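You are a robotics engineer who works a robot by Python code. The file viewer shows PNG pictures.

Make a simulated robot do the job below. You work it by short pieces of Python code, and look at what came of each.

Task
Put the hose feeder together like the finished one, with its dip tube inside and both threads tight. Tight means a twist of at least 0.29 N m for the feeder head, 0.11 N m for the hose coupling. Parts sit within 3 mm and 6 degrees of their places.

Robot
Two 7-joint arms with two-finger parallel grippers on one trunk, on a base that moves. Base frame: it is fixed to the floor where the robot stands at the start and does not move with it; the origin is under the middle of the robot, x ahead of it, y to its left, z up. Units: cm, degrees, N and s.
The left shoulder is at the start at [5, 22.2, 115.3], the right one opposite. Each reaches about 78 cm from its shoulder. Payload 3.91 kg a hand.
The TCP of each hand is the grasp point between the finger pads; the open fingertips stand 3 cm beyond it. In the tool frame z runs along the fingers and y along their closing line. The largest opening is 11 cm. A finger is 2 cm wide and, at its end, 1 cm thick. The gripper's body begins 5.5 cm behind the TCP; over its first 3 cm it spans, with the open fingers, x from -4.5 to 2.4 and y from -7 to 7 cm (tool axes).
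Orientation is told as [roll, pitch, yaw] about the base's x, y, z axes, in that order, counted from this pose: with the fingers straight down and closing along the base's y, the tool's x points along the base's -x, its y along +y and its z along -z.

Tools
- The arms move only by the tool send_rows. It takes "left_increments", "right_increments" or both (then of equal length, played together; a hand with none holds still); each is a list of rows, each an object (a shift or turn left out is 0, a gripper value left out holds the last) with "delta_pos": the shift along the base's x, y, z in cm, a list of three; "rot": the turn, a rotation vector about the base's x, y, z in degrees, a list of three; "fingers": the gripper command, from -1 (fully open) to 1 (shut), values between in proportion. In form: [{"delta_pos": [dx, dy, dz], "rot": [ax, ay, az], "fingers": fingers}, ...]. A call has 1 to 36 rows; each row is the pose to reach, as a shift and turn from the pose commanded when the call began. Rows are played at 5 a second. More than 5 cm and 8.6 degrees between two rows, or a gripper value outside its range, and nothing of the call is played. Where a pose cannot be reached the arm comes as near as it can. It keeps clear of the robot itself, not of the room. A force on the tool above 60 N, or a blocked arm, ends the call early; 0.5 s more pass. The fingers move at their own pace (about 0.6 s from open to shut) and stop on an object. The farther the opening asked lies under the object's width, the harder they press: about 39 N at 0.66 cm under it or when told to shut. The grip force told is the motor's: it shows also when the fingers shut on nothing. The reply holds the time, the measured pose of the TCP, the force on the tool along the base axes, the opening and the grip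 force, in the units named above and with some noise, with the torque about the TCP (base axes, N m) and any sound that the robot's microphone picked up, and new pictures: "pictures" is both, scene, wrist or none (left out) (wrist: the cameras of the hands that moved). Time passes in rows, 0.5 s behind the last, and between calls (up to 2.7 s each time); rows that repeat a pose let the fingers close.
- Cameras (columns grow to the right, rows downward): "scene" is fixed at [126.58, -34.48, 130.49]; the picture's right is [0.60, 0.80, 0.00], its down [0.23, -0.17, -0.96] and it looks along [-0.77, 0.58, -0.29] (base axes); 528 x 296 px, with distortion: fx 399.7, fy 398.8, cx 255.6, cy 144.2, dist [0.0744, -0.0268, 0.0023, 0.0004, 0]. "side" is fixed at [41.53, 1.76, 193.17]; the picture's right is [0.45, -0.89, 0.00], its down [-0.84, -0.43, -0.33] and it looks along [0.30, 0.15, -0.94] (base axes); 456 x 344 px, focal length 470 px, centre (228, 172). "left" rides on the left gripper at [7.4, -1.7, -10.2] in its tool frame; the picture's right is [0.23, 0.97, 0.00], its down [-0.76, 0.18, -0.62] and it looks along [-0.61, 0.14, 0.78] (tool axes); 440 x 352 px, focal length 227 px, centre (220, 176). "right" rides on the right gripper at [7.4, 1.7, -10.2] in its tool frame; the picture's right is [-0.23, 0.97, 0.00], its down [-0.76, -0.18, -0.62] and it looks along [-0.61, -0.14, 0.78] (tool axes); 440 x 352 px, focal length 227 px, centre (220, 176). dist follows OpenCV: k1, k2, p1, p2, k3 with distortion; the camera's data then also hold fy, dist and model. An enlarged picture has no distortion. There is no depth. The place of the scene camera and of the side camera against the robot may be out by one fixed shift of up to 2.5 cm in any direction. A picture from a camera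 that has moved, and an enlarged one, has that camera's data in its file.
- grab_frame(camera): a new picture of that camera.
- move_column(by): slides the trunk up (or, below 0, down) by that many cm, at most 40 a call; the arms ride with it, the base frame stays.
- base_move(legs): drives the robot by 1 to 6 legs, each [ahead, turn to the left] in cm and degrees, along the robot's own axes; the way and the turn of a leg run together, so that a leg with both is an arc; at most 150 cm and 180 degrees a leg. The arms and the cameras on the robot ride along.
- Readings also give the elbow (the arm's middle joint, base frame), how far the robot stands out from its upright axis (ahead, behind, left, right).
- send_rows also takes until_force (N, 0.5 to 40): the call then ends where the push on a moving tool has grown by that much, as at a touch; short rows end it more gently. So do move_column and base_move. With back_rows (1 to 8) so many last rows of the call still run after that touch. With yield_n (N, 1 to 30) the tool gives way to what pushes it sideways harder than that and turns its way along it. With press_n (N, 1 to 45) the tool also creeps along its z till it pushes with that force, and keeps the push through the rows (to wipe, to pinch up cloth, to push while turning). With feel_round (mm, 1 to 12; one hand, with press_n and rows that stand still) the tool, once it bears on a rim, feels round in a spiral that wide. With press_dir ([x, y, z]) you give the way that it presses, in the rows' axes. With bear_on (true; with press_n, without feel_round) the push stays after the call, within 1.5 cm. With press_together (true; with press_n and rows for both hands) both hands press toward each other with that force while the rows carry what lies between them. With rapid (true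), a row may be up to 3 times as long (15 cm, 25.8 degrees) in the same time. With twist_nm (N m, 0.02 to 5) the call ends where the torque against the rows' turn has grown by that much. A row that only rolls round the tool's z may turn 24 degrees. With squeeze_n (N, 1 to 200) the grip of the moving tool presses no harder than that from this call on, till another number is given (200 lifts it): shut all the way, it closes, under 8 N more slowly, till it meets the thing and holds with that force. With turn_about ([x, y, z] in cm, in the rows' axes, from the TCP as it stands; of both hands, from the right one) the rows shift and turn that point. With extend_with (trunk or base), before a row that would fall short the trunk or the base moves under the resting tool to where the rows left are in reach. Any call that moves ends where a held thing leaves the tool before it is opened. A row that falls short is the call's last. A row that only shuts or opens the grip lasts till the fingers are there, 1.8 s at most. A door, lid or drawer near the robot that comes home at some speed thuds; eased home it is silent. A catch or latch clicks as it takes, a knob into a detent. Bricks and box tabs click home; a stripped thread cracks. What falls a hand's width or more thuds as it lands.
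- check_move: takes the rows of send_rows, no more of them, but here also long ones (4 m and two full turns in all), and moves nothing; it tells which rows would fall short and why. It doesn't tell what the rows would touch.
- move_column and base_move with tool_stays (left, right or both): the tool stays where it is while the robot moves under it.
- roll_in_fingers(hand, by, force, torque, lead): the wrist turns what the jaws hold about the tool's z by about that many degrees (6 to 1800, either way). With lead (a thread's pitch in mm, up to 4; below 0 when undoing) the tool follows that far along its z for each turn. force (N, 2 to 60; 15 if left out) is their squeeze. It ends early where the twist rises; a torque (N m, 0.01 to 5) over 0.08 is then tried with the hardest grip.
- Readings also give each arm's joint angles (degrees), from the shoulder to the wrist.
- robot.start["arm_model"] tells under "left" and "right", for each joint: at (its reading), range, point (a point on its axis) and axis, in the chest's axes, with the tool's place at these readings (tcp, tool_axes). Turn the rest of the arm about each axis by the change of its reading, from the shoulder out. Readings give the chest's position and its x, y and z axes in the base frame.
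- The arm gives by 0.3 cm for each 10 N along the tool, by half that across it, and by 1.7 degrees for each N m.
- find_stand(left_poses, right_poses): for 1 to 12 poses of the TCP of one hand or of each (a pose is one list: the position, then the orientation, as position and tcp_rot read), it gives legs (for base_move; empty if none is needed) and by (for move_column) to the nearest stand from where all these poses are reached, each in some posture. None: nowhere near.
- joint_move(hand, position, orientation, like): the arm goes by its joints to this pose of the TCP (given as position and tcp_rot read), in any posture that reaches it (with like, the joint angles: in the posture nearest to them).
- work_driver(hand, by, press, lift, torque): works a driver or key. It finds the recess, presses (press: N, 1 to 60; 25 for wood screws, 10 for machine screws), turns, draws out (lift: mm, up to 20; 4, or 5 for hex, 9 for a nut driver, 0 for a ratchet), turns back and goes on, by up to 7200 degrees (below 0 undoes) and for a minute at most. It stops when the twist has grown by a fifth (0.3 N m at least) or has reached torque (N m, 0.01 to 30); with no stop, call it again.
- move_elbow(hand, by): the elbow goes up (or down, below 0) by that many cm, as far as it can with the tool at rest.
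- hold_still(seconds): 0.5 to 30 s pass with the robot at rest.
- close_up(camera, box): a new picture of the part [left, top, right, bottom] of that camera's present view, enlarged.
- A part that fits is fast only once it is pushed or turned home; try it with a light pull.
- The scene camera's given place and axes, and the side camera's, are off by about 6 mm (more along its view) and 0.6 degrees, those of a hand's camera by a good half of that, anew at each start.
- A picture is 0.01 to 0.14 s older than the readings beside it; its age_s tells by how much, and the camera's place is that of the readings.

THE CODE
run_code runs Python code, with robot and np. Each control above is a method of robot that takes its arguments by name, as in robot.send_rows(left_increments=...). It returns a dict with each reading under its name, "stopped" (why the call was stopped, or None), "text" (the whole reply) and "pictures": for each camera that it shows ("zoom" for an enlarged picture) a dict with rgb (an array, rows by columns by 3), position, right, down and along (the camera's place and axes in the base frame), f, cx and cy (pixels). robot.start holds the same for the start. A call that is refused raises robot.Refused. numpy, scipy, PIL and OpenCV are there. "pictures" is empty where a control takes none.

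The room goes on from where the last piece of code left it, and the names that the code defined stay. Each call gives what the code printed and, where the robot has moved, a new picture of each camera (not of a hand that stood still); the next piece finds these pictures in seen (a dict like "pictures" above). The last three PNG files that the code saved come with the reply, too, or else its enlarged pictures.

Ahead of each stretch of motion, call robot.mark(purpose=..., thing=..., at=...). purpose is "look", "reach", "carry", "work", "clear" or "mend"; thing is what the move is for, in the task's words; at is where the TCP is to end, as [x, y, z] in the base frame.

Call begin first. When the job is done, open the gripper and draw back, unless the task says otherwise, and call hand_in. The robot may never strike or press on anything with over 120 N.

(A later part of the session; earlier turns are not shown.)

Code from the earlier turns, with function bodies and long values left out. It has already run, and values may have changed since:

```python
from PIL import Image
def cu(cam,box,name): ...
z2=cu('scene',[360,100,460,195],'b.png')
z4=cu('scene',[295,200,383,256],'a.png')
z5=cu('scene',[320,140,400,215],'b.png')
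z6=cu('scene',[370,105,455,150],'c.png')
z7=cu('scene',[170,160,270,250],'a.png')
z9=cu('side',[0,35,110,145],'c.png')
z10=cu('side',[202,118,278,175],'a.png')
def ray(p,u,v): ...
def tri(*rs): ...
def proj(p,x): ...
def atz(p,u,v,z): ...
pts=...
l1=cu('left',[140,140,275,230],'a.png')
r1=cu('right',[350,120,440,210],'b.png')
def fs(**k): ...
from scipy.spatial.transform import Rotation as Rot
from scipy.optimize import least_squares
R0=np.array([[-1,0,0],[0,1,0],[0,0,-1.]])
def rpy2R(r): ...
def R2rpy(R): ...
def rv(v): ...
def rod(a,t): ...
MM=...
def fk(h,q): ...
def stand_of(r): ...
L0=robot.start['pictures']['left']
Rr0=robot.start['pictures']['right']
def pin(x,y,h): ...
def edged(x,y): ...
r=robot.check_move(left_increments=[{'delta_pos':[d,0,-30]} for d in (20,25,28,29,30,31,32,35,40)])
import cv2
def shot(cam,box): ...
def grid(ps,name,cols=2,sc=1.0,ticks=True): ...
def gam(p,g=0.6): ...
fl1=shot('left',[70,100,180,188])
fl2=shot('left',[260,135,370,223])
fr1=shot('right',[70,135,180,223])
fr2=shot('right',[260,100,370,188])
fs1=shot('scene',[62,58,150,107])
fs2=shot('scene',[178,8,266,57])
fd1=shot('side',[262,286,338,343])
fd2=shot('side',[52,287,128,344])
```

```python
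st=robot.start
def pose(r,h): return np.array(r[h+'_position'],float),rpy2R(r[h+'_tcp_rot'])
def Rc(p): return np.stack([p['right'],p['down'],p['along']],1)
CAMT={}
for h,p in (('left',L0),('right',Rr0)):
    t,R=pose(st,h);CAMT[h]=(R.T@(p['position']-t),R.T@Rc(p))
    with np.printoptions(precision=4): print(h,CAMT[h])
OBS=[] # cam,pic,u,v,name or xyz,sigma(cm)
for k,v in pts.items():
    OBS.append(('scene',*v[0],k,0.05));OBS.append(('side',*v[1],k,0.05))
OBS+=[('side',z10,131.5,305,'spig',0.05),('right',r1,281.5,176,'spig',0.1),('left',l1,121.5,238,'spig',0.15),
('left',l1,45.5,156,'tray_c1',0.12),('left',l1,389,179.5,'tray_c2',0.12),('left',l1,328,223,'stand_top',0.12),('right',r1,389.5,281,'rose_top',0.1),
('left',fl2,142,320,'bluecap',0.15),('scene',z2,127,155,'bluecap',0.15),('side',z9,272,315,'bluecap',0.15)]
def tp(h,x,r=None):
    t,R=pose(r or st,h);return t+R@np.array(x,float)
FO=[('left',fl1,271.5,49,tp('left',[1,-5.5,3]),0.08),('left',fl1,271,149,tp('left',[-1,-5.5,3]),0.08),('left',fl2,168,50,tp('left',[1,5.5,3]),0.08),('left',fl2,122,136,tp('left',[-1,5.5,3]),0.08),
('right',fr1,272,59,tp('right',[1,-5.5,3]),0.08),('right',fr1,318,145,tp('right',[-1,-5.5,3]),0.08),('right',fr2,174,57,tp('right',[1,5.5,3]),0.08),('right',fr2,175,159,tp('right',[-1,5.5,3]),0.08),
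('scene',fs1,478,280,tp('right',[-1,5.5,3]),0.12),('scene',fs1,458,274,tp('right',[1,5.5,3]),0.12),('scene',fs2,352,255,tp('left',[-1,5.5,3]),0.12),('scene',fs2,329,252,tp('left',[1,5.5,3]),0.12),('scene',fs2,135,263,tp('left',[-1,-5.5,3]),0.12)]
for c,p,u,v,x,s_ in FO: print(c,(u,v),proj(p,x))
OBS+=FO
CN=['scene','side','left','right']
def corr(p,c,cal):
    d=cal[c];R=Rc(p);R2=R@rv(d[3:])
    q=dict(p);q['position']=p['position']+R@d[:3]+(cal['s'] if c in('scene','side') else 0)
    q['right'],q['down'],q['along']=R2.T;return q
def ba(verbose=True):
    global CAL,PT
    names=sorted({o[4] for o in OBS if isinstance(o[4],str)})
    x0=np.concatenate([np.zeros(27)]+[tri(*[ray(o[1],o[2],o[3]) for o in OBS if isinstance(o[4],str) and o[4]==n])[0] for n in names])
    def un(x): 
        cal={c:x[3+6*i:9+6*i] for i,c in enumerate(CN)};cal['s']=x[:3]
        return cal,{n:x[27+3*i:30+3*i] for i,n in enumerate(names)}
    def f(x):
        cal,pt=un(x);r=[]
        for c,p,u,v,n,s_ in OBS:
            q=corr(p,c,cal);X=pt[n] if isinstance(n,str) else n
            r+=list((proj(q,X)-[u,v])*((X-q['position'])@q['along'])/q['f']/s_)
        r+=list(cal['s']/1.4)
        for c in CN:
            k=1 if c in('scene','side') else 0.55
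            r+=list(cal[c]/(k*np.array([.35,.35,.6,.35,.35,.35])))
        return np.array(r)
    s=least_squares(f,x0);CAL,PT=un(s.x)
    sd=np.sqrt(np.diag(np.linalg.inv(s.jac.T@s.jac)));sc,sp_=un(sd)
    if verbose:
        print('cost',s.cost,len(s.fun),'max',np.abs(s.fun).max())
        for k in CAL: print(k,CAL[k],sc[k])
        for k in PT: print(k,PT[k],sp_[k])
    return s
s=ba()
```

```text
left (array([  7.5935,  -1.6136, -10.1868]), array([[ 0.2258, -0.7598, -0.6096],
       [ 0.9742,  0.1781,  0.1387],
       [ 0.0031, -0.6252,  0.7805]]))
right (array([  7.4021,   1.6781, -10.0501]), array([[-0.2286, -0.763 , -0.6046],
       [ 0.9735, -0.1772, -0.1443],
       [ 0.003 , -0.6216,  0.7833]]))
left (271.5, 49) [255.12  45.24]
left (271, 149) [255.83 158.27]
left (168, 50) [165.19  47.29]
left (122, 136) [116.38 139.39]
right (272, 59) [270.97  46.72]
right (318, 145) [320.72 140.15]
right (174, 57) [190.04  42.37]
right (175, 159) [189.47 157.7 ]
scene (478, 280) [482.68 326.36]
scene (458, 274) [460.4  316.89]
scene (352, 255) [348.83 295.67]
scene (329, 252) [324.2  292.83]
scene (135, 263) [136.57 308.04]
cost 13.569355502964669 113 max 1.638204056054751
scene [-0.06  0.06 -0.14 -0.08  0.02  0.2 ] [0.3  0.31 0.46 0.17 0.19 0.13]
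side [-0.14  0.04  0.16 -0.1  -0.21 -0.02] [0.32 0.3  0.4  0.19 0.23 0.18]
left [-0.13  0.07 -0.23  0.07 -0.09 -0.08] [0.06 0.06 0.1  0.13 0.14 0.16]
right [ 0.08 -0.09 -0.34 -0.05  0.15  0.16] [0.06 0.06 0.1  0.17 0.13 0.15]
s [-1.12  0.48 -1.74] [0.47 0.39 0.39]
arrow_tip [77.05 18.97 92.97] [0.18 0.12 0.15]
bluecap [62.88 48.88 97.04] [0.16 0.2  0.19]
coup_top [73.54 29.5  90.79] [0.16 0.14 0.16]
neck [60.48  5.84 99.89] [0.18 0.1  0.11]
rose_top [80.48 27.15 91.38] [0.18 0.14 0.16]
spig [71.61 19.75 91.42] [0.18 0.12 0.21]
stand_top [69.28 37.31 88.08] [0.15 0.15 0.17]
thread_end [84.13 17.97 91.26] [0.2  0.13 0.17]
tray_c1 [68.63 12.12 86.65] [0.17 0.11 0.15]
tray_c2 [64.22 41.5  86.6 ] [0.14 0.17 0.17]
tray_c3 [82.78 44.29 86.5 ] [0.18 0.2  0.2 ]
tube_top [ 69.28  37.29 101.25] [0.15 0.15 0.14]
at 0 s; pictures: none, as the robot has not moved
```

```python
def C(p,c): return corr(p,c,CAL)
def circ(c,a,r,n=72):
    a=np.array(a,float);a/=np.linalg.norm(a)
    u=np.cross(a,[0.3,0.5,0.81]);u/=np.linalg.norm(u);w=np.cross(a,u)
    t=np.linspace(0,2*np.pi,n,endpoint=False)
    return np.array(c)+r*(np.outer(np.cos(t),u)+np.outer(np.sin(t),w))
def over(p,solids,sc=2,g=0.75,col=(255,0,255),dots=()):
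    im=cv2.resize(gam(p,g),None,fx=sc,fy=sc,interpolation=cv2.INTER_CUBIC)
    for o,a,prof in solids:
        a=np.array(a,float);a/=np.linalg.norm(a)
        for h,r in prof:
            for u,v in proj(p,circ(np.array(o)+a*h,a,r,48)):
                if abs(u)<5000 and abs(v)<5000: cv2.circle(im,(int(u*sc),int(v*sc)),1,col,-1)
    for x in dots:
        u,v=proj(p,x);cv2.drawMarker(im,(int(u*sc),int(v*sc)),(0,255,255),cv2.MARKER_CROSS,9,1)
    return im
def hr(p,o,a,u,v):
    # height along axis and distance from it of a silhouette pixel
    o2,d=ray(p,u,v);a=np.array(a,float);a/=np.linalg.norm(a)
    n=np.cross(a,d);n/=np.linalg.norm(n)
    s=np.linalg.solve(np.stack([a,-d,n],1),o2-np.array(o));return round(s[0],2),round(s[2],2)
Z=np.array([0,0,1.])
c4=C(z4,'scene');c5=C(z5,'scene');c7=C(z7,'scene');c10=C(z10,'side');c6=C(z6,'scene')
print('rose',[hr(c4,PT['rose_top'],Z,*uv) for uv in [(371,89),(435,94),(370,135),(430,142),(340,177),(451,186),(339,195),(450,205)]])
print('coup',[hr(c4,PT['coup_top'],Z,*uv) for uv in [(281,29),(321,31),(280,46),(320,49),(279,59),(319,62),(279,74),(318,76),(259,82),(335,87),(258,112),(334,117)]])
print('tube',[hr(c5,PT['tube_top'],Z,*uv) for uv in [(243,32),(264,33),(242,47),(264,49),(221,49),(284,54),(221,52),(226,57),(232,68),(243,80),(256,80),(234,225),(246,225),(225,237),(251,239),(217,237),(259,240),(217,257),(258,260)]])
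print('bottle',[hr(c7,PT['neck'],Z,*uv) for uv in [(234,41),(295,40),(239,41),(290,40),(235,66),(296,65),(200,82),(329,78),(193,100),(336,92),(200,240),(340,235)]])
ab=PT['thread_end']-PT['spig'];ab[2]=0;print(np.linalg.norm(ab),np.degrees(np.arctan2(ab[1],ab[0])));ab/=np.linalg.norm(ab)
print('barrel',[hr(c10,PT['thread_end'],ab,*uv) for uv in [(300,41),(341,69),(287,58),(328,89),(278,60),(328,98),(211,146),(266,183),(137,252),(178,285),(143,261),(171,281),(122,288),(152,307),(121,297),(141,312)]])
print('collar',tri(ray(c4,199,243),ray(c10,232,217)))
```

```text
rose [(np.float64(-0.07), np.float64(1.17)), (np.float64(0.05), np.float64(-1.17)), (np.float64(-2.01), np.float64(1.07)), (np.float64(-1.97), np.float64(-1.14)), (np.float64(-3.95), np.float64(2.07)), (np.float64(-3.68), np.float64(-2.05)), (np.float64(-4.73), np.float64(2.05)), (np.float64(-4.49), np.float64(-2.08))]
coup [(np.float64(-0.23), np.float64(0.83)), (np.float64(-0.14), np.float64(-0.78)), (np.float64(-1.0), np.float64(0.83)), (np.float64(-0.95), np.float64(-0.79)), (np.float64(-1.59), np.float64(0.83)), (np.float64(-1.54), np.float64(-0.78)), (np.float64(-2.27), np.float64(0.79)), (np.float64(-2.18), np.float64(-0.78)), (np.float64(-2.72), np.float64(1.58)), (np.float64(-2.59), np.float64(-1.49)), (np.float64(-4.1), np.float64(1.55)), (np.float64(-3.96), np.float64(-1.54))]
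tube [(np.float64(-0.13), np.float64(0.58)), (np.float64(-0.1), np.float64(-0.61)), (np.float64(-1.05), np.float64(0.58)), (np.float64(-1.07), np.float64(-0.67)), (np.float64(-1.26), np.float64(1.76)), (np.float64(-1.28), np.float64(-1.82)), (np.float64(-1.44), np.float64(1.75)), (np.float64(-1.73), np.float64(1.45)), (np.float64(-2.38), np.float64(1.06)), (np.float64(-3.07), np.float64(0.39)), (np.float64(-3.01), np.float64(-0.35)), (np.float64(-12.35), np.float64(0.3)), (np.float64(-12.27), np.float64(-0.4)), (np.float64(-13.19), np.float64(0.78)), (np.float64(-13.15), np.float64(-0.75)), (np.float64(-13.24), np.float64(1.25)), (np.float64(-13.15), np.float64(-1.22)), (np.float64(-14.56), np.float64(1.17)), (np.float64(-14.47), np.float64(-1.25))]
bottle [(np.float64(0.02), np.float64(1.87)), (np.float64(-0.06), np.float64(-1.86)), (np.float64(0.01), np.float64(1.57)), (np.float64(-0.05), np.float64(-1.55)), (np.float64(-1.62), np.float64(1.87)), (np.float64(-1.71), np.float64(-1.88)), (np.float64(-2.52), np.float64(4.05)), (np.float64(-2.6), np.float64(-3.91)), (np.float64(-3.67), np.float64(4.53)), (np.float64(-3.54), np.float64(-4.33)), (np.float64(-13.35), np.float64(4.51)), (np.float64(-13.5), np.float64(-4.46))]
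12.645798779917508 -8.080814056929968
barrel [(np.float64(-0.01), np.float64(0.97)), (np.float64(0.09), np.float64(-0.96)), (np.float64(-0.9), np.float64(0.97)), (np.float64(-0.9), np.float64(-1.02)), (np.float64(-1.19), np.float64(1.2)), (np.float64(-1.2), np.float64(-1.23)), (np.float64(-5.65), np.float64(1.26)), (np.float64(-5.51), np.float64(-1.27)), (np.float64(-10.82), np.float64(1.08)), (np.float64(-10.89), np.float64(-0.91)), (np.float64(-10.96), np.float64(0.69)), (np.float64(-10.93), np.float64(-0.61)), (np.float64(-12.31), np.float64(0.71)), (np.float64(-12.19), np.float64(-0.62)), (np.float64(-12.61), np.float64(0.54)), (np.float64(-12.61), np.float64(-0.4))]
collar (array([78.19, 18.73, 86.82]), [array([0.02, 0.03, 0.01]), array([-0.02, -0.03, -0.01])])
at 0 s; pictures: none, as the robot has not moved
```

```python
ROSE=[(0,1.16),(0,0.75),(-2,1.1),(-3.9,2.05),(-4.8,2.05)]
COUP=[(0,0.68),(0,0.4),(-1.0,0.8),(-2.3,0.8),(-2.7,1.54),(-4.2,1.54)]
TUBE=[(0,0.5),(-1.25,0.6),(-1.25,1.78),(-2.3,1.05),(-13.2,0.65),(-14.65,0.65)]
BOT=[(0,1.87),(0,1.56),(-1.65,1.87),(-2.6,4.0),(-3.7,4.45),(-13.5,4.45)]
BAR=[(6.0,0.97),(6.0,0.5),(4.8,1.23),(0.4,1.26),(-4.85,1.0),(-4.85,0.66),(-6.25,0.66),(-6.62,0.47)]
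COL=[(-4.7,2.25),(-2.9,2.25),(-1.7,1.1)]
hc=PT['thread_end']-6.0*ab;hc[2]=91.3;print(hc)
sol=[(hc,ab,BAR),(hc,Z,COL),(PT['rose_top'],Z,ROSE),(PT['coup_top'],Z,COUP)]
grid([over(c4,sol)],'a.png',cols=1);grid([over(c10,sol)],'b.png',cols=1)
z13=shot('side',[0,42,76,99]);z14=shot('side',[0,75,76,132])
c9=C(z9,'side')
f_rose=tri(ray(c6,474,156),ray(c9,175,44))
print(f_rose)
grid([gam(z13,.75),gam(z14,.75)],'c.png')
```

```text
[78.19 18.82 91.3 ]
(array([ 75.81,  63.13, 103.09]), [array([-0.12, -0.09, -0.11]), array([0.12, 0.09, 0.11])])
at 0 s; pictures: a.png, b.png, c.png
```

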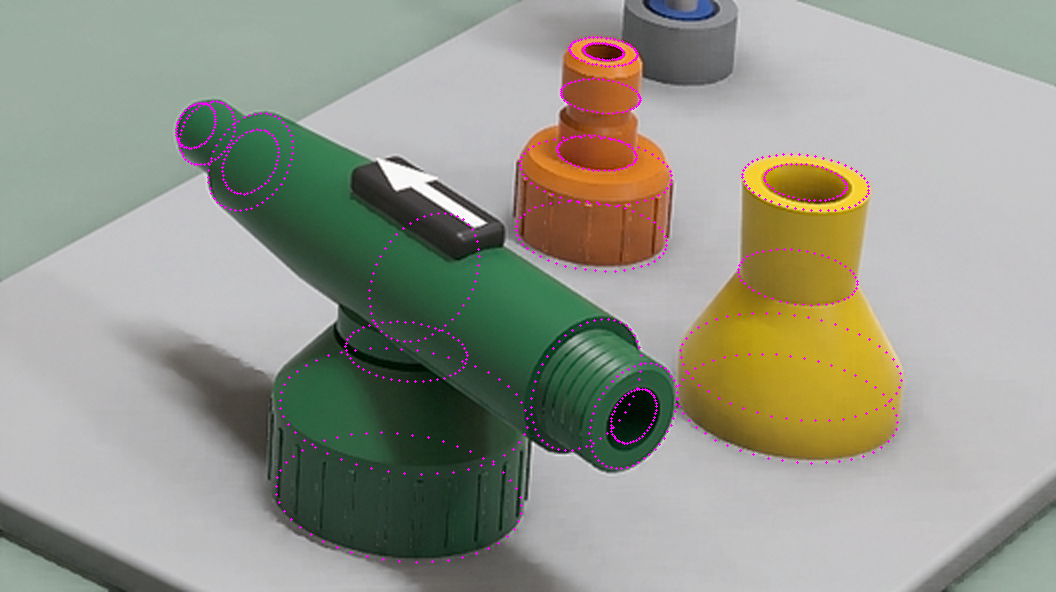

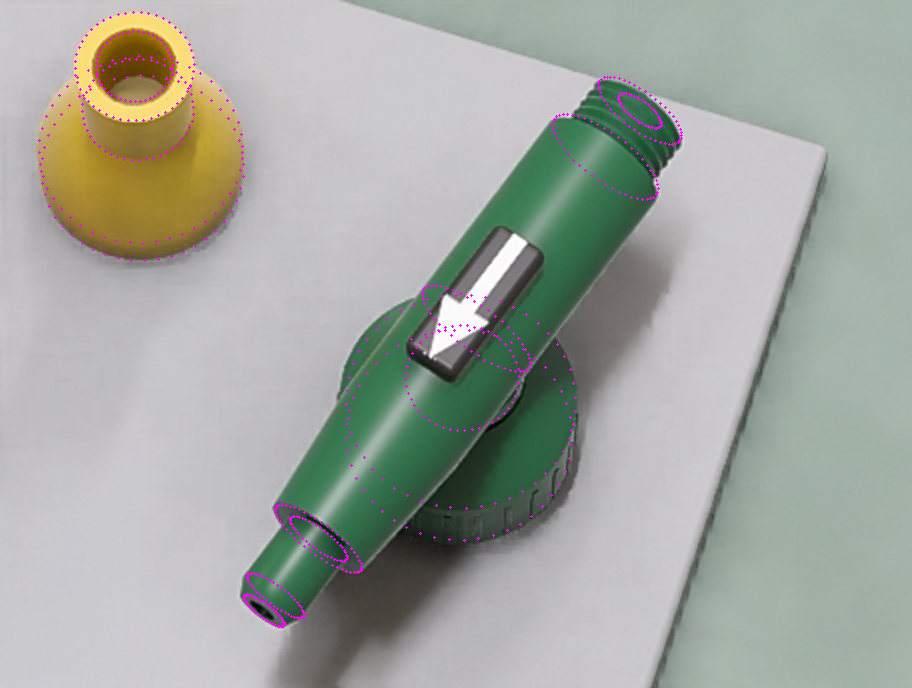

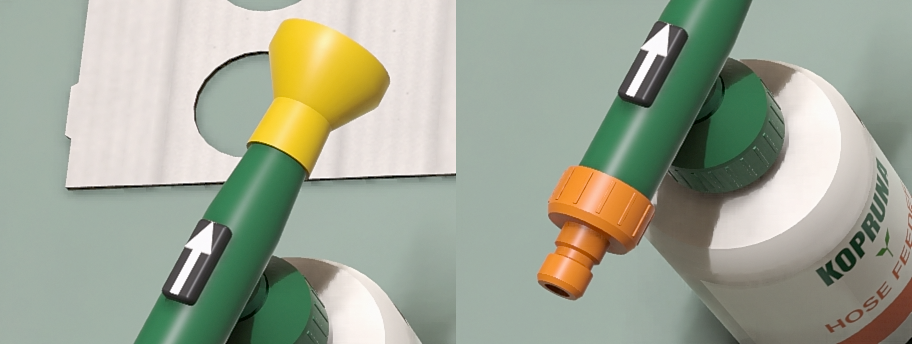

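```python
def chest_of(x,y,h,z=115.3): return np.array([x,y,z],float),rv([0,0,h])
def wfk(h,q,ch):
    p,R,ps,ax=fk(h,q);return ch[0]+ch[1]@p,ch[1]@R,ch[0]+ps@ch[1].T,ax@ch[1].T
def ikstep(h,q,p,R,ch,it=15):
    q=np.array(q,float);rng=MM[h]['rng']
    for _ in range(it):
        p0,R1,ps,ax=wfk(h,q,ch)
        e=np.concatenate([(p-p0)/100,0.3*Rot.from_matrix(R@R1.T).as_rotvec()])
        if np.linalg.norm(e)<1e-4:break
        J=np.concatenate([np.cross(ax,(p0-ps)/100),0.3*ax],1).T
        dq=J.T@np.linalg.solve(J@J.T+1e-4*np.eye(6),e)
        q=np.clip(q+np.clip(np.degrees(dq),-10,10),rng[:,0],rng[:,1])
    return q,np.linalg.norm(e)*100
def sim(h,q,wps,ch,pr=True):
    p0,R1=wfk(h,q,ch)[:2]
    for name,p,R in wps:
        p=np.array(p,float);w=Rot.from_matrix(R@R1.T).as_rotvec(degrees=True);em=0
        n=int(max(np.linalg.norm(p-p0)/1.5,np.linalg.norm(w)/5,1))+1
        for i in range(1,n+1):
            q,e=ikstep(h,q,p0+(p-p0)*i/n,rv(w*i/n)@R1,ch);em=max(em,e)
        if pr: print(name,q.round(0),'err',round(em,2),'elbow',wfk(h,q,ch)[2][3].round(1))
        p0,R1=p,R
    return q
def D(yaw): return rv([0,0,yaw])@R0
def H(az,dip=0): return rv([0,0,az])@rv([0,-(90-dip),0])@D(180)   # fingers level toward az, camera on top
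print(H(0))
ch=chest_of(18,21,10)
q=sim('right',st['right_joint angles'],[('tube+',[69.3,37.3,108],D(-20)),('tube',[69.3,37.3,103.15],D(-20)),('up',[69.3,37.3,106],D(-20)),('bot+',[60.5,5.8,117.5],D(-80)),('bot',[60.5,5.8,103.3],D(-80)),('bot+',[60.5,5.8,107],D(-80)),
 ('head+',[78.2,18.8,99],D(172)),('head',[78.2,18.8,93],D(172)),('head+',[78,19,99],D(172)),('rose+',[80.5,27.15,100],H(10)),('rose',[80.5,27.15,96.2],H(10)),('meet',[64,28,108],H(35)),('mid',[62,15,110],D(-80)),('bot+',[60.5,5.8,109],D(45))],ch)
for seed in ([80,10,-75,35,-80,95,0],[80,10,75,35,80,95,0],[80,10,-75,35,100,-95,0],[80,10,75,35,-100,-95,0],[80,10,75,35,80,-95,0]):
    ql,e=ikstep('left',seed,np.array([73.5,29.5,97]),D(0),ch,100);print(seed,ql,e,wfk('left',ql,ch)[2][3])
SC=robot.start['pictures']['scene']
for z in (75,90): print(atz(SC,0,158,z),atz(SC,170,123,z))
print('lockers',atz(SC,255,190,0),atz(SC,178,222,0))
```

```text
[[ 0. -0.  1.]
 [-0. -1.  0.]
 [ 1. -0. -0.]]
tube+ [ 103.  -17.  -87.   28.  -84.  100. -104.] err 0.0 elbow [ 51.8  15.  121.6]
tube [  98.  -14.  -89.   36.  -85.   96. -101.] err 0.0 elbow [ 53.   13.7 119.1]
up [ 101.  -15.  -88.   32.  -84.   98. -102.] err 0.0 elbow [ 52.4  14.3 120.6]
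bot+ [114.  49. -80. 101. -67. 114. -32.] err 0.0 elbow [ 49.1 -17.7 124.2]
bot [100.  56. -88. 115. -81.  97. -31.] err 0.0 elbow [ 48.5 -20.2 118.4]
bot+ [104.  55. -85. 113. -77. 101. -31.] err 0.0 elbow [ 48.7 -19.8 119.8]
head+ [ 95.  14. -95.  50. -84.  90.  53.] err 0.0 elbow [ 56.5  -0.3 117.6]
head [ 89.  14. -97.  50. -86.  84.  53.] err 0.0 elbow [ 56.6  -0.2 114.7]
head+ [ 95.  14. -95.  50. -84.  90.  54.] err 0.0 elbow [ 56.5  -0.3 117.7]
rose+ [ 108.   -3. -147.   88. -164.   74.  148.] err 2.5 elbow [ 54.6   7.8 122.9]
rose [ 102.   -5. -147.   83. -164.   75.  150.] err 4.13 elbow [ 55.    8.6 119.8]
meet [ 140.  -13. -147.  131. -164.   81.  172.] err 6.05 elbow [ 45.1  10.9 136.2]
mid [ 166.   -5. -147.  106. -164.  -62.   99.] err 22.02 elbow [ 34.8   5.1 143.6]
bot+ [ 170.   10. -147.  119. -164.  -65.  -30.] err 30.02 elbow [ 34.2  -2.8 144.1]
[80, 10, -75, 35, -80, 95, 0] [  90.48   -4.53  -89.25   40.98  -90.22   90.84 -144.5 ] 0.006676985421922763 [ 48.88  44.6  115.58]
[80, 10, 75, 35, 80, 95, 0] [116.55 -23.   147.    56.35  45.33  69.35 172.  ] 18.909884885793165 [ 46.15  37.73 126.25]
[80, 10, -75, 35, 100, -95, 0] [ 89.62  -4.6  -86.97  40.89  87.45 -91.72  35.44] 0.000901473684600732 [ 48.88  44.57 115.22]
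[80, 10, 75, 35, -100, -95, 0] [  68.84  -23.     -8.9    40.88    0.28 -111.49   14.76] 0.1286465416174094 [ 46.89  36.56 107.3 ]
[80, 10, 75, 35, 80, -95, 0] [  68.86  -23.     -9.17   40.88    0.58 -111.49   14.87] 0.009532700197192188 [ 46.89  36.55 107.31]
[-70.84 -24.36  75.  ] [-85.73  62.41  75.  ]
[-17.47 -27.09  90.  ] [-28.34  36.22  90.  ]
lockers [-116.13  147.43    0.  ] [-103.6    71.83    0.  ]
at 0 s; pictures: none, as the robot has not moved
```

```python
for (x,y,h) in [(15,15,45),(15,15,60),(15,7.5,45),(15,0,45),(7.5,15,45),(7.5,15,60),(15,22.5,60),(15,30,60),(15,30,15),(15,30,-15),(15,30,-30),(15,22.5,-30),(15,22.5,-45),(15,30,-60),(0,0,45),(0,0,60),(0,0,30)]:
    print((x,y,h),round(edged(x,y),1),pin(x,y,h))
for i in range(3):
    r=robot.grab_frame(camera='right');print(r['text'],r['pictures']['right']['position'],r['pictures']['right']['along']*100)
```

```text
(15, 15, 45) 33.9 None
(15, 15, 60) 33.9 (np.float64(15.0), np.float64(15.0), 60.0, 0.0)
(15, 7.5, 45) 34.9 None
(15, 0, 45) 36.0 None
(7.5, 15, 45) 41.3 None
(7.5, 15, 60) 41.3 (np.float64(7.5), np.float64(15.0), 60.0, 0.0)
(15, 22.5, 60) 32.8 (np.float64(15.0), np.float64(22.5), 60.0, 0.0)
(15, 30, 60) 31.7 (np.float64(15.0), np.float64(30.0), 60.0, 0.0)
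(15, 30, 15) 31.7 (np.float64(15.0), np.float64(30.0), 15.0, 0.0)
(15, 30, -15) 31.7 (np.float64(15.0), np.float64(30.0), -15.000000000000007, 0.0)
(15, 30, -30) 31.7 (np.float64(15.0), np.float64(30.0), -30.000000000000007, 0.0)
(15, 22.5, -30) 32.8 (np.float64(15.0), np.float64(22.5), -30.0, 0.0)
(15, 22.5, -45) 32.8 None
(15, 30, -60) 31.7 (np.float64(15.0), np.float64(30.0), -60.00000000000001, 0.0)
(0, 0, 45) 50.8 None
(0, 0, 60) 50.8 (0, 0, 60.0, 0.0)
(0, 0, 30) 50.8 (0, 0, 30.0, 0.0)
taken [ 39.4   -8.06 126.01] [ 60.76 -14.05 -78.17]
taken [ 39.4   -8.06 126.01] [ 60.76 -14.05 -78.17]
taken [ 39.4   -8.06 126.01] [ 60.76 -14.05 -78.17]
at 0 s; pictures: scene, side
```

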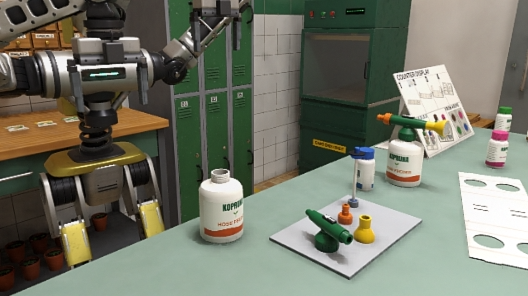

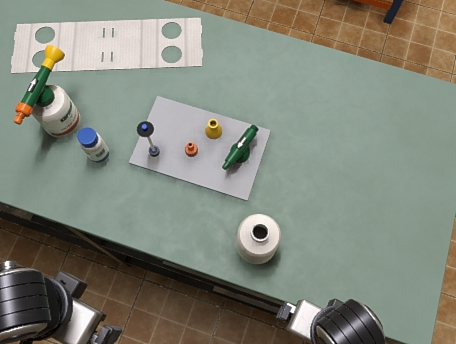

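```python
def legs_end(legs):
    x=y=h=0
    for a,t in legs:
        c=a*np.sinc(t/360);x+=c*np.cos(np.radians(h+t/2));y+=c*np.sin(np.radians(h+t/2));h+=t
    return np.array([x,y,h])
s_=least_squares(lambda v:legs_end([[9,64],[v[0],0],[v[1],-54]])[:2]-[17.5,19],[10,5]).x
legs=[[9,64],[float(s_[0]),0],[float(s_[1]),-54]];print(legs,legs_end(legs))
LOG=[]
def rep(r):
    global last
    last=r;LOG.append(r);print(r['text']);return r
robot.mark(purpose='reach',thing='dip tube',at=[69.3,37.3,103.2])
rep(robot.base_move(legs=legs))
```

```text
[[9, 64], [11.864929505051316, 0], [6.5725925514582215, -54]] [17.5 19.  10. ]
time_s: 6.6
left_position: [45.92, 47.47, 124.82]
left_tcp_rot: [0.0, 0.0, 10.1]
left_force: [0.2, -0.2, 0.1]
left_torque: [0.01, 0.0, -0.02]
left_grip_width: 10.99
left_gripper_force: 0.1
left_joint angles: [-18.2, 135.0, 54.3, 101.6, 138.6, -102.8, 46.4]
left_elbow: [23.0, 62.97, 136.03]
right_position: [65.09, 17.74, 116.0]
right_tcp_rot: [0.0, 0.0, 10.0]
right_force: [0.4, 0.4, -0.1]
right_torque: [-0.02, 0.03, 0.02]
right_grip_width: 10.99
right_gripper_force: 0.0
right_joint angles: [107.9, 22.6, -78.7, 78.5, -76.5, 110.6, -120.0]
right_elbow: [54.13, -6.87, 124.39]
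trunk travel left (down, up): [-39.5, 8.8]
robot x, y, heading: [17.34, 18.84, 10.2]
stands out: [51.5, 29.3, 49.5, 38.6]
chest position: [17.31, 19.04, 115.25]
chest axes: [[0.9847, 0.174, 0.0], [-0.174, 0.9847, -0.0002], [0.0, 0.0002, 1.0]]
at 7 s; pictures: scene, right, left, side
```

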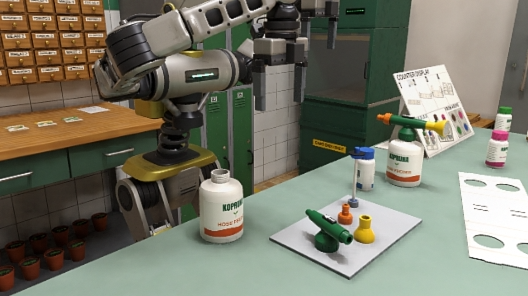

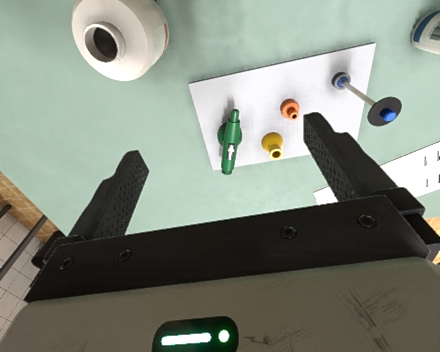

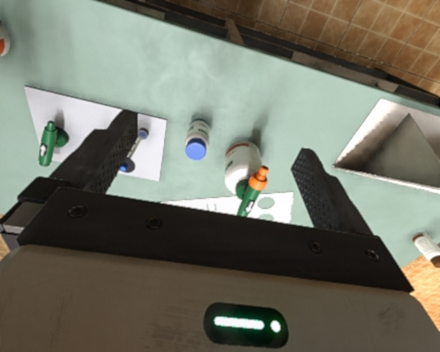

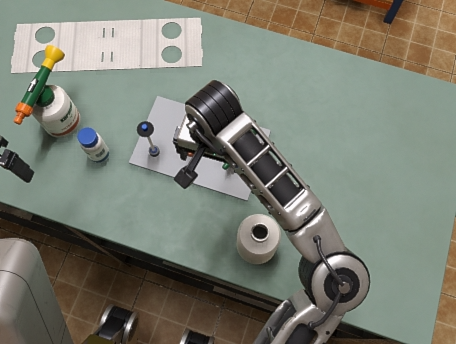

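```python
from scipy.ndimage import map_coordinates,gaussian_filter
from scipy.optimize import minimize
SIZE={'scene':(528,296),'side':(456,344),'left':(440,352),'right':(440,352)}
def look(cam,X,zoom=6):
    p=robot.grab_frame(camera=cam)['pictures'][cam];q=C(p,cam)
    u,v=proj(q,X)
    if 'dist' in p:
        a=(u-p['cx'])/p['f'];b=(v-p['cy'])/p['f'];r2=a*a+b*b;k=1+p['dist'][0]*r2+p['dist'][1]*r2*r2
        u=p['cx']+a*k*p['f'];v=p['cy']+b*k*p['f']
    W,Hh=SIZE[cam];w=W/zoom;h=Hh/zoom
    l=np.clip(u-w/2,0,W-w);t=np.clip(v-h/2,0,Hh-h)
    return shot(cam,[l,t,l+w,t+h])
def fitcirc(q,c,a,radii,rng=14,d=1.5):
    im=gaussian_filter(q['rgb'].astype(float),(1.2,1.2,0));c2=proj(q,c)
    P_=[];N_=[]
    for r in radii:
        P1=proj(q,circ(c,a,r,90));T=np.roll(P1,-1,0)-np.roll(P1,1,0);N=np.stack([T[:,1],-T[:,0]],1);N/=np.linalg.norm(N,axis=1)[:,None];P_.append(P1);N_.append(N)
    P_=np.concatenate(P_);N_=np.concatenate(N_)
    def sc(x):
        Q=c2+(P_-c2)*(1+x[2]/50)+x[:2]
        g=np.stack([map_coordinates(im[...,k],(Q+d*N_)[:,::-1].T,order=1,mode='nearest')-map_coordinates(im[...,k],(Q-d*N_)[:,::-1].T,order=1,mode='nearest') for k in range(3)],1)
        return -np.sqrt(np.linalg.norm(g,axis=1)).mean()
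    best=min(((sc(np.array([i,j,0.])),i,j) for i in range(-rng,rng+1,2) for j in range(-rng,rng+1,2)))
    x0=np.array([best[1],best[2],0.])
    o=minimize(sc,x0,method='Nelder-Mead',options={'initial_simplex':np.vstack([x0,x0+np.eye(3)]),'xatol':.05,'fatol':1e-3})
    vis=gam(q,.75).copy()
    for u,v in (c2+(P_-c2)*(1+o.x[2]/50)+o.x[:2])[::2]:
        if 0<=u<vis.shape[1]-1 and 0<=v<vis.shape[0]-1: vis[int(round(v)),int(round(u))]=(255,0,255)
    return c2+o.x[:2]+0.5,o.x,-o.fun,vis
PT['flange']=PT['tube_top']-[0,0,1.25]
FE={'neck':(Z,[1.56]),'rose_top':(Z,[1.16,0.75]),'coup_top':(Z,[0.42]),'flange':(Z,[1.78]),'stand_top':(Z,[1.22,0.76])}
vs=[];NEW=[]
for n,(a,rr) in FE.items():
    p=look('right',PT[n],4);uv,x,sco,vis=fitcirc(C(p,'right'),PT[n],a,rr);print(n,x,sco);vs.append(vis);NEW.append(('right',p,*uv,n,0.06))
pr_head=look('right',hc,4);vs.append(over(C(pr_head,'right'),sol[:2],sc=1))
grid(vs,'a.png',cols=3)
def chest(r): return np.array(r['chest position'],float),np.array(r['chest axes']).T
for h in('left','right'):
    t,R=pose(last,h);p=seen[h]
    with np.printoptions(precision=3): print(h,R.T@(p['position']-t),Rot.from_matrix(CAMT[h][1].T@R.T@Rc(p)).as_rotvec(degrees=True),wfk(h,last[h+'_joint angles'],chest(last))[0]-t)
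fs3=look('scene',tp('right',[0,0,1],last),6)
grid([over(C(fs3,'scene'),[],dots=[tp('right',[a,b,3],last) for a in(-1,1) for b in(-5.5,5.5)])],'b.png',cols=1)
pc=look('side',seen['right']['position'],4);grid([over(C(pc,'side'),[],dots=[seen['right']['position'],tp('right',[0,0,-19],last)])],'c.png',cols=1)
```

```text
neck [7.56 4.55 0.56] 12.920978982980218
rose_top [3.5  3.07 1.63] 11.037068600108352
coup_top [4.58 3.02 0.01] 13.903467259176464
flange [5.98 5.75 3.24] 11.307586078188253
stand_top [5.04 4.13 3.15] 7.00212374188055
left [  7.407  -1.839 -10.15 ] [0.163 0.116 0.061] [ 0.046 -0.029 -0.032]
right [  7.429   1.635 -10.04 ] [-0.198  0.193  0.137] [-0.016 -0.004 -0.101]
at 7 s; pictures: a.png, b.png, c.png
```

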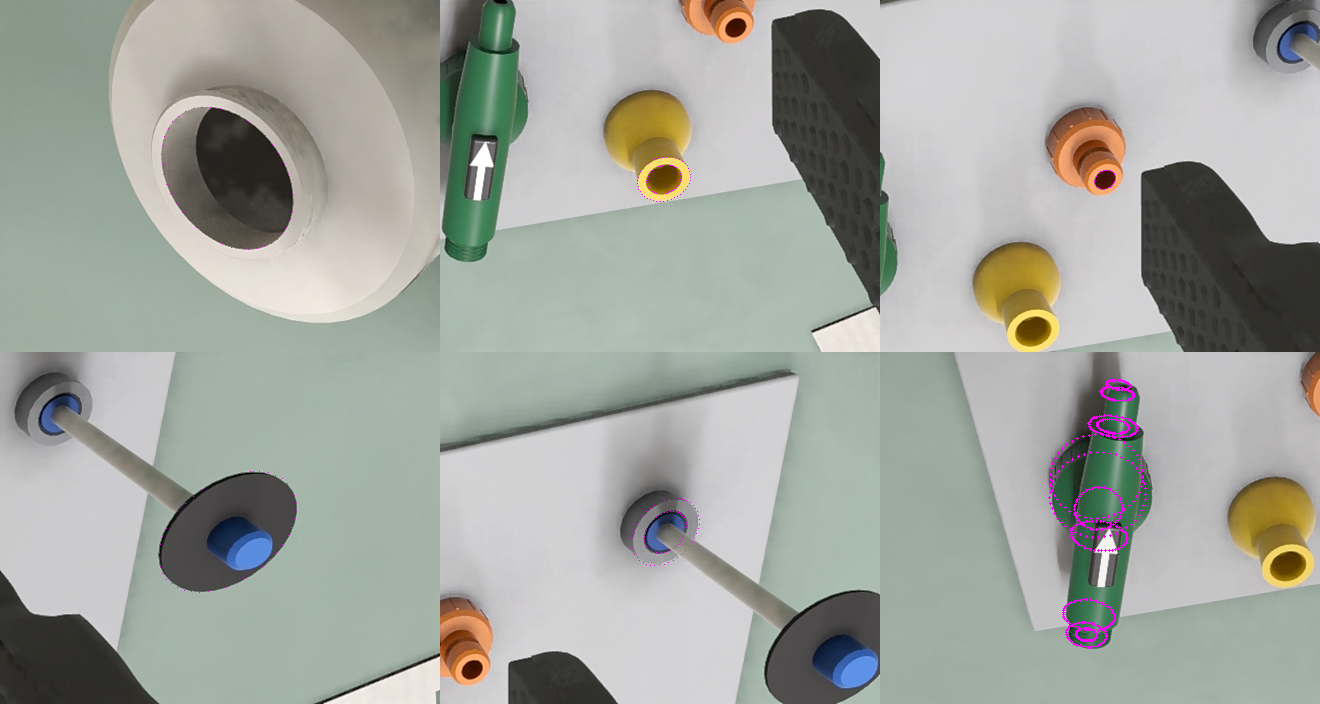

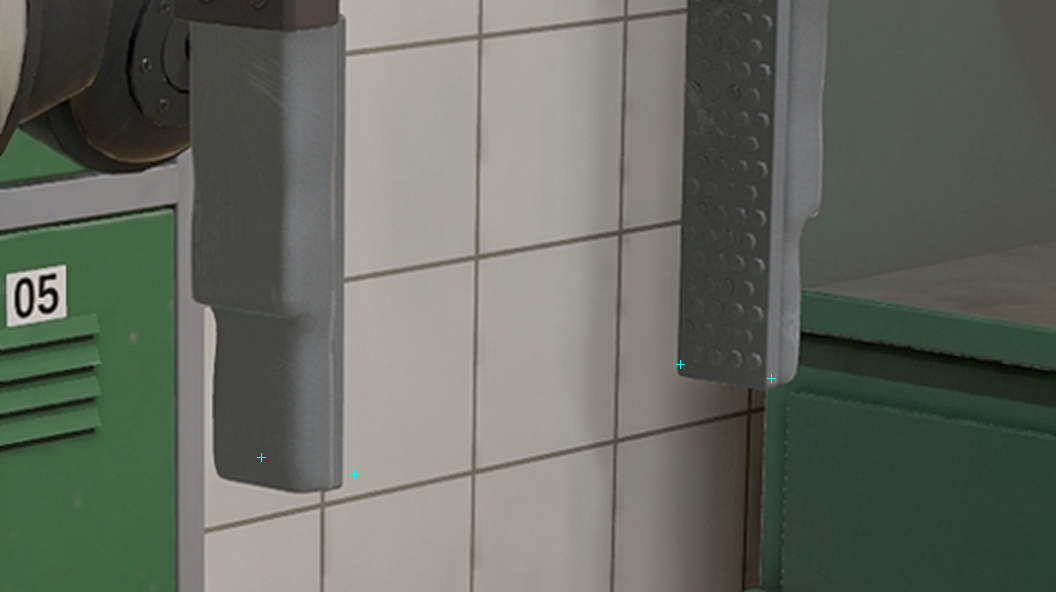

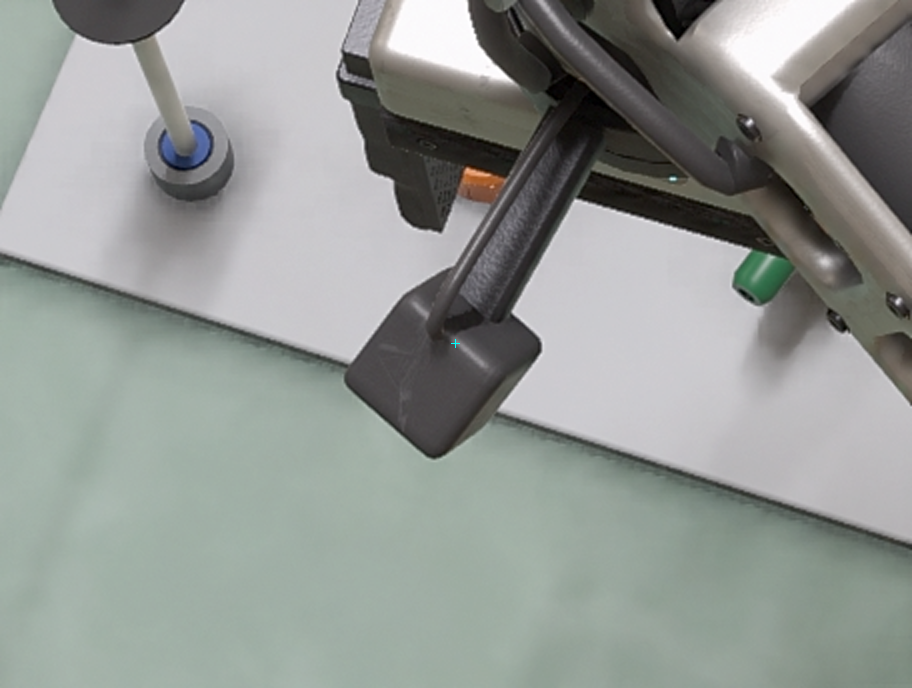

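```python
def orth(M): u,s,v=np.linalg.svd(M);return u@v
MIR=np.diag([1,-1,1.])
Rm=orth(np.array([[-0.2265,-0.7608,-0.6082],[0.974,-0.177,-0.1414],[0,-0.6244,0.7811]]))
MOUNT={'right':(np.array([7.43,1.7,-10.17]),Rm),'left':(np.array([7.43,-1.7,-10.17]),MIR@Rm@np.diag([-1,1,1.]))}
def chest_avg(r):
    if r is st: return np.array([0,0,115.3]),np.eye(3)
    L=[x for x in LOG if 'chest position' in x]
    c=np.mean([x['chest position'] for x in L],0)
    off=np.mean([x['chest position'][2]+x['trunk travel left (down, up)'][0] for x in L]+[115.36-39.5])
    c[2]=off-r['trunk travel left (down, up)'][0]
    return c,orth(np.array(r['chest axes']).T)
def est(h,r=None):
    r=r or last;t,R=pose(r,h);t2,R2=wfk(h,r[h+'_joint angles'],chest_avg(r))[:2]
    if np.linalg.norm(t-t2)>0.3: print('model differs',h,t2-t);return t,R
    return 0.4*t+0.6*t2,orth(0.4*R+0.6*R2)
def fix(p,cam,r=None):
    if cam in MOUNT:
        t,R=est(cam,r);p['position']=t+R@MOUNT[cam][0];p['right'],p['down'],p['along']=(R@MOUNT[cam][1]).T
    return p
def shot(cam,box): return fix(robot.close_up(camera=cam,box=[float(b) for b in box])['pictures']['zoom'],cam)
def tp(h,x,r=None):
    t,R=est(h,r);return t+R@np.array(x,float)
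for p in (l1,fl1,fl2): fix(p,'left',st)
for p in (r1,fr1,fr2): fix(p,'right',st)
for o in NEW: fix(o[1],'right')
fix(pr_head,'right')
OBS=[o for o in OBS if isinstance(o[4],str)]
OBS+=[o for o in NEW if o[4]!='flange']
OBS+=[('right',NEW[3][1],250,550-352,'tube_top',0.06),('right',NEW[4][1],798-440,376-352,'tray_c2',0.07),('right',pr_head,1108-880,529-352,'arrow_tip',0.08),('right',NEW[1][1],500-440,1.5,'spig',0.08)]
def FT(h,r,a,b): return (*est(h,r),a,b)
FOB=[('left',fl1,271.5,49,FT('left',st,1,-1),.06),('left',fl1,271,149,FT('left',st,-1,-1),.1),('left',fl2,168,50,FT('left',st,1,1),.06),('left',fl2,122,136,FT('left',st,-1,1),.06),
('right',fr1,272,59,FT('right',st,1,-1),.06),('right',fr1,318,145,FT('right',st,-1,-1),.06),('right',fr2,174,57,FT('right',st,1,1),.06),('right',fr2,175,159,FT('right',st,-1,1),.1),
('scene',fs1,478,280,FT('right',st,-1,1),.1),('scene',fs1,458,274,FT('right',st,1,1),.1),('scene',fs2,352,255,FT('left',st,-1,1),.1),('scene',fs2,329,252,FT('left',st,1,1),.1),('scene',fs2,135,263,FT('left',st,-1,-1),.1),
('scene',fs3,678/2,376/2,FT('right',last,1,1),.08),('scene',fs3,770/2,388/2,FT('right',last,-1,1),.08),('scene',fs3,342/2,488/2,FT('right',last,-1,-1),.08),('side',pc,444/2,233/2,FT('right',last,1,1),.08)]
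def ba(verbose=True):
    global CAL,PT,FG
    names=sorted({o[4] for o in OBS})
    x0=np.concatenate([np.zeros(27),[1,5.5,3]]+[tri(*[ray(o[1],o[2],o[3]) for o in OBS if o[4]==n])[0] for n in names])
    def un(x): 
        cal={c:x[3+6*i:9+6*i] for i,c in enumerate(CN)};cal['s']=x[:3]
        return cal,{n:x[30+3*i:33+3*i] for i,n in enumerate(names)},x[27:30]
    def f(x):
        cal,pt,fg=un(x);r=[]
        for c,p,u,v,n,s_ in OBS+FOB:
            q=corr(p,c,cal);X=pt[n] if isinstance(n,str) else n[0]+n[1]@(fg*[n[2],n[3],1])
            r+=list((proj(q,X)-[u,v])*((X-q['position'])@q['along'])/q['f']/s_)
        r+=list(cal['s']/1.4)+list((fg-[1,5.5,3])/[.1,.1,.15])
        for c in CN:
            k=1 if c in('scene','side') else 0.55
            r+=list(cal[c]/(k*np.array([.35,.35,.6,.35,.35,.35])))
        r+=[(pt['tray_c1'][2]-pt['tray_c2'][2])/.03,(pt['tray_c1'][2]-pt['tray_c3'][2])/.03,(pt['spig'][2]-pt['thread_end'][2])/.03]
        return np.array(r)
    s=least_squares(f,x0);CAL,PT,FG=un(s.x)
    sd=np.sqrt(np.diag(np.linalg.inv(s.jac.T@s.jac)));sc,sp_,sf=un(sd)
    if verbose:
        print('cost',s.cost,len(s.fun),'max',np.abs(s.fun).max(),np.abs(s.fun).argmax()//2,'finger',FG,sf)
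        for k in CAL: print(k,CAL[k],sc[k])
        for k in PT: print(k,PT[k],sp_[k])
    return s
s=ba()
la=look('left',PT['tray_c1'],4);lb=look('left',PT['tray_c2']+[6,-2,0],4)
grid([over(C(la,'left'),[],sc=1,dots=[PT['tray_c1'],PT['spig']]),over(C(lb,'left'),[],sc=1,dots=[PT['tray_c2'],PT['tray_c3'],PT['stand_top'],PT['tube_top']])],'a.png')
print(proj(C(la,'left'),PT['tray_c1']),[proj(C(lb,'left'),PT[k]) for k in('tray_c2','tray_c3','stand_top','tube_top')])
```

```text
cost 13.755325550941475 143 max 1.322231077951089 28 finger [0.95 5.54 3.02] [0.02 0.03 0.12]
scene [-0.1   0.09 -0.13 -0.13  0.02  0.02] [0.28 0.3  0.38 0.11 0.12 0.08]
side [-0.18 -0.    0.08 -0.11 -0.17 -0.05] [0.3  0.29 0.35 0.14 0.16 0.12]
left [-0.07 -0.02 -0.4   0.07 -0.03 -0.1 ] [0.05 0.08 0.13 0.1  0.1  0.14]
right [ 0.01 -0.19 -0.35 -0.06  0.13  0.18] [0.05 0.08 0.11 0.14 0.1  0.09]
s [-1.16  0.68 -1.55] [0.33 0.32 0.35]
arrow_tip [77.06 19.15 93.13] [0.07 0.06 0.14]
bluecap [62.85 49.07 97.22] [0.12 0.14 0.19]
coup_top [73.53 29.7  90.95] [0.07 0.06 0.15]
neck [60.5   6.01 99.98] [0.06 0.05 0.13]
rose_top [80.48 27.34 91.56] [0.08 0.07 0.15]
spig [71.66 19.96 91.45] [0.07 0.06 0.15]
stand_top [69.27 37.51 88.25] [0.07 0.08 0.15]
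thread_end [84.15 18.16 91.45] [0.08 0.07 0.15]
tray_c1 [68.65 12.31 86.75] [0.08 0.06 0.15]
tray_c2 [64.21 41.71 86.75] [0.07 0.09 0.15]
tray_c3 [82.77 44.48 86.74] [0.1  0.11 0.15]
tube_top [ 69.25  37.47 101.42] [0.06 0.07 0.14]
[ 90.3  173.46] [array([274.78, 101.13]), array([244.76, 344.53]), array([176.65, 160.48]), array([ 98.83, 295.97])]
at 7 s; pictures: a.png
```

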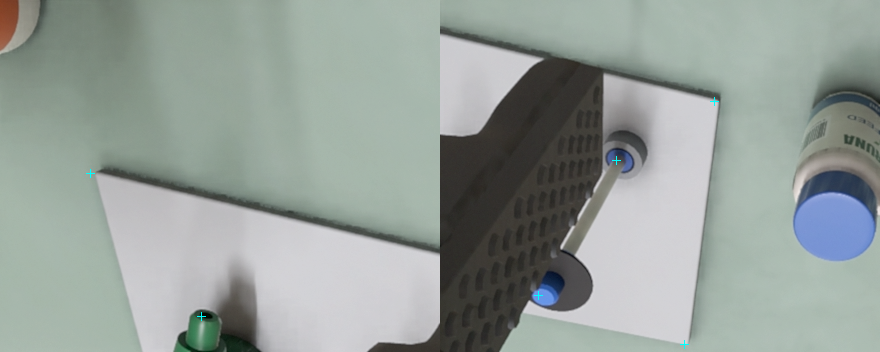

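```python
OBS+=[('left',la,95,173.5,'tray_c1',.08),('left',la,205.5,316.5,'spig',.08),('left',lb,279,100,'tray_c2',.08),('left',lb,250,344,'tray_c3',.08),('left',lb,181,160,'stand_top',.08),('left',lb,105,295,'tube_top',.08)]
s=ba()
from scipy.ndimage import gaussian_filter1d
def fg(w): return float(np.clip(1-2*w/11,-1,1))
WID={'left':11.,'right':11.}
def path(h,wps,v=3.5,w=7.5,rnd=1.5,start=None,ease=2.0):
    # wps: (pos,R,opening or None); corners are rounded over about rnd cm
    p0,R1=start or est(h);W=[(p0,R1,WID[h])]
    for p,R,o in wps: W.append((np.array(p,float),R,W[-1][2] if o is None else o))
    X=[];ds=0.1
    for (pa,Ra,oa),(pb,Rb,ob) in zip(W[:-1],W[1:]):
        d=Rot.from_matrix(Rb@Ra.T).as_rotvec();n=int(max(np.linalg.norm(pb-pa),np.degrees(np.linalg.norm(d))*v/w,0.2)/ds)
        t=np.arange(n)/n;Q=(Rot.from_rotvec(np.outer(t,d))*Rot.from_matrix(Ra)).as_quat()
        X.append(np.column_stack([pa+np.outer(t,pb-pa),Q,oa+t*(ob-oa)]))
    X.append(np.concatenate([W[-1][0],Rot.from_matrix(W[-1][1]).as_quat(),[W[-1][2]]])[None]);X=np.concatenate(X)
    for i in range(1,len(X)):
        if X[i,3:7]@X[i-1,3:7]<0: X[i,3:7]*=-1
    if rnd>0 and len(W)>2:
        k=int(5*rnd/ds)+1;X=gaussian_filter1d(np.pad(X,((k,k),(0,0)),mode='reflect',reflect_type='odd'),rnd/ds,axis=0)[k:-k]
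    Rs=Rot.from_quat(X[:,3:7])
    c=np.maximum(np.linalg.norm(np.diff(X[:,:3],axis=0),axis=1)/v,np.degrees((Rs[1:]*Rs[:-1].inv()).magnitude())/w)+1e-9
    T=np.concatenate([[0],np.cumsum(c)]);n=1
    while True:
        i=np.arange(n);sp=np.minimum(1,np.minimum(i+0.7,n-i-0.4)/ease)
        if sp.sum()>=T[-1]:break
        n+=1
    tt=np.cumsum(sp)/sp.sum()*T[-1]
    Y=np.stack([np.interp(tt,T,X[:,k]) for k in range(8)],1)
    return [(y[:3],Rot.from_quat(y[3:7]).as_matrix(),y[7]) for y in Y]
def rows(h,poses,start=None):
    p0,R1=start or est(h);out=[];prev=np.zeros(3)
    for p,R,o in poses:
        d=Rot.from_matrix(R@R1.T).as_rotvec(degrees=True);a=np.linalg.norm(d)
        if a>1e-6:
            alt=d*(a-360)/a
            if np.linalg.norm(alt-prev)<np.linalg.norm(d-prev): d=alt
        prev=d;row={'delta_pos':[float(x) for x in p-p0],'rot':[float(x) for x in d]}
        if o is not None: row['fingers']=fg(o)
        out.append(row)
    return out
def chk(**hp):
    r=robot.check_move(**{h+'_increments':rows(h,ps) for h,ps in hp.items()});print({h:len(p) for h,p in hp.items()},r['text']);return 'every row is in reach' in r['text']
def go(left=None,right=None,**k):
    hp={h:list(p) for h,p in(('left',left),('right',right)) if p}
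    n=max(len(p) for p in hp.values())
    for h in hp: hp[h]+=[hp[h][-1]]*(n-len(hp[h]))
    r=robot.send_rows(**{h+'_increments':rows(h,ps) for h,ps in hp.items()},**k)
    for h in hp:
        if hp[h][-1][2] is not None: WID[h]=hp[h][-1][2]
    return rep(r)
Rt=rv([0,0,10])@rv([0,-12,0])@R0
tip=PT['tube_top']+[0,0,-1.25+0.35]
pg=tip-Rt@[0,0,3]
ps=path('right',[(pg+[0,0,5],Rt,4.6),(pg,Rt,4.6)],rnd=1.5)
if chk(right=ps):
    robot.mark(purpose='reach',thing='dip tube',at=[float(x) for x in pg])
    go(right=ps)
    print(est('right')[0],pg)
    pa=look('scene',PT['tube_top'],6);pb=look('right',PT['tube_top']-[0,0,1],3)
    so=[(PT['tube_top'],Z,TUBE)];do=[tp('right',[a,b,3]) for a in(-.95,.95) for b in(-2.32,2.32)]
    grid([over(C(pa,'scene'),so,dots=do)],'a.png',cols=1);grid([over(C(pb,'right'),so,dots=do)],'b.png',cols=1)
```

```text
cost 19.70306983633368 155 max 1.5207969044602632 71 finger [0.96 5.57 3.05] [0.02 0.03 0.12]
scene [-0.06  0.12 -0.16 -0.18  0.03  0.02] [0.28 0.3  0.37 0.1  0.11 0.08]
side [-0.17  0.02 -0.06 -0.12 -0.23 -0.12] [0.3  0.29 0.35 0.14 0.15 0.11]
left [-0.06 -0.   -0.5   0.11 -0.08 -0.19] [0.05 0.08 0.12 0.09 0.09 0.08]
right [ 0.02 -0.19 -0.37 -0.01  0.14  0.16] [0.05 0.08 0.11 0.13 0.1  0.09]
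s [-1.12  0.61 -1.46] [0.33 0.31 0.34]
arrow_tip [77.08 19.19 93.06] [0.07 0.06 0.14]
bluecap [62.84 49.15 97.15] [0.12 0.14 0.19]
coup_top [73.53 29.77 90.86] [0.07 0.06 0.14]
neck [60.49  5.99 99.93] [0.06 0.05 0.13]
rose_top [80.49 27.4  91.48] [0.07 0.06 0.14]
spig [71.66 20.   91.4 ] [0.07 0.06 0.14]
stand_top [69.26 37.6  88.14] [0.07 0.06 0.14]
thread_end [84.18 18.19 91.39] [0.08 0.07 0.14]
tray_c1 [68.66 12.31 86.64] [0.07 0.06 0.14]
tray_c2 [64.17 41.8  86.63] [0.07 0.07 0.14]
tray_c3 [82.77 44.64 86.62] [0.09 0.08 0.14]
tube_top [ 69.24  37.57 101.32] [0.06 0.05 0.13]
{'right': 10} every row is in reach
time_s: 9.0
left_position: [45.94, 47.44, 124.82]
left_tcp_rot: [0.0, 0.0, 10.1]
left_force: [0.4, -0.3, 0.0]
left_torque: [-0.03, -0.01, 0.0]
left_grip_width: 10.99
left_gripper_force: 0.2
left_joint angles: [-18.2, 135.1, 54.4, 101.4, 138.6, -102.9, 46.3]
left_elbow: [22.69, 62.85, 135.76]
right_position: [68.6, 37.49, 103.37]
right_tcp_rot: [0.1, -12.0, 9.7]
right_force: [-0.5, -0.2, -1.0]
right_torque: [0.03, 0.0, 0.02]
right_grip_width: 4.62
right_gripper_force: 0.1
right_joint angles: [100.4, -11.4, -93.8, 47.8, -88.8, 86.3, -120.5]
right_elbow: [52.79, 10.4, 120.31]
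right joints allow a turn about the tool's z of: [290.0, -50.0]
trunk travel left (down, up): [-39.5, 8.8]
robot x, y, heading: [17.35, 18.84, 10.2]
stands out: [56.9, 29.3, 49.4, 29.3]
chest position: [17.36, 19.11, 115.08]
chest axes: [[0.9848, 0.1736, 0.0], [-0.1736, 0.9848, 0.0], [0.0001, 0.0, 1.0]]
[ 68.62  37.54 103.38] [ 68.63  37.46 103.36]
at 9 s; pictures: scene, right, side, a.png, b.png
```

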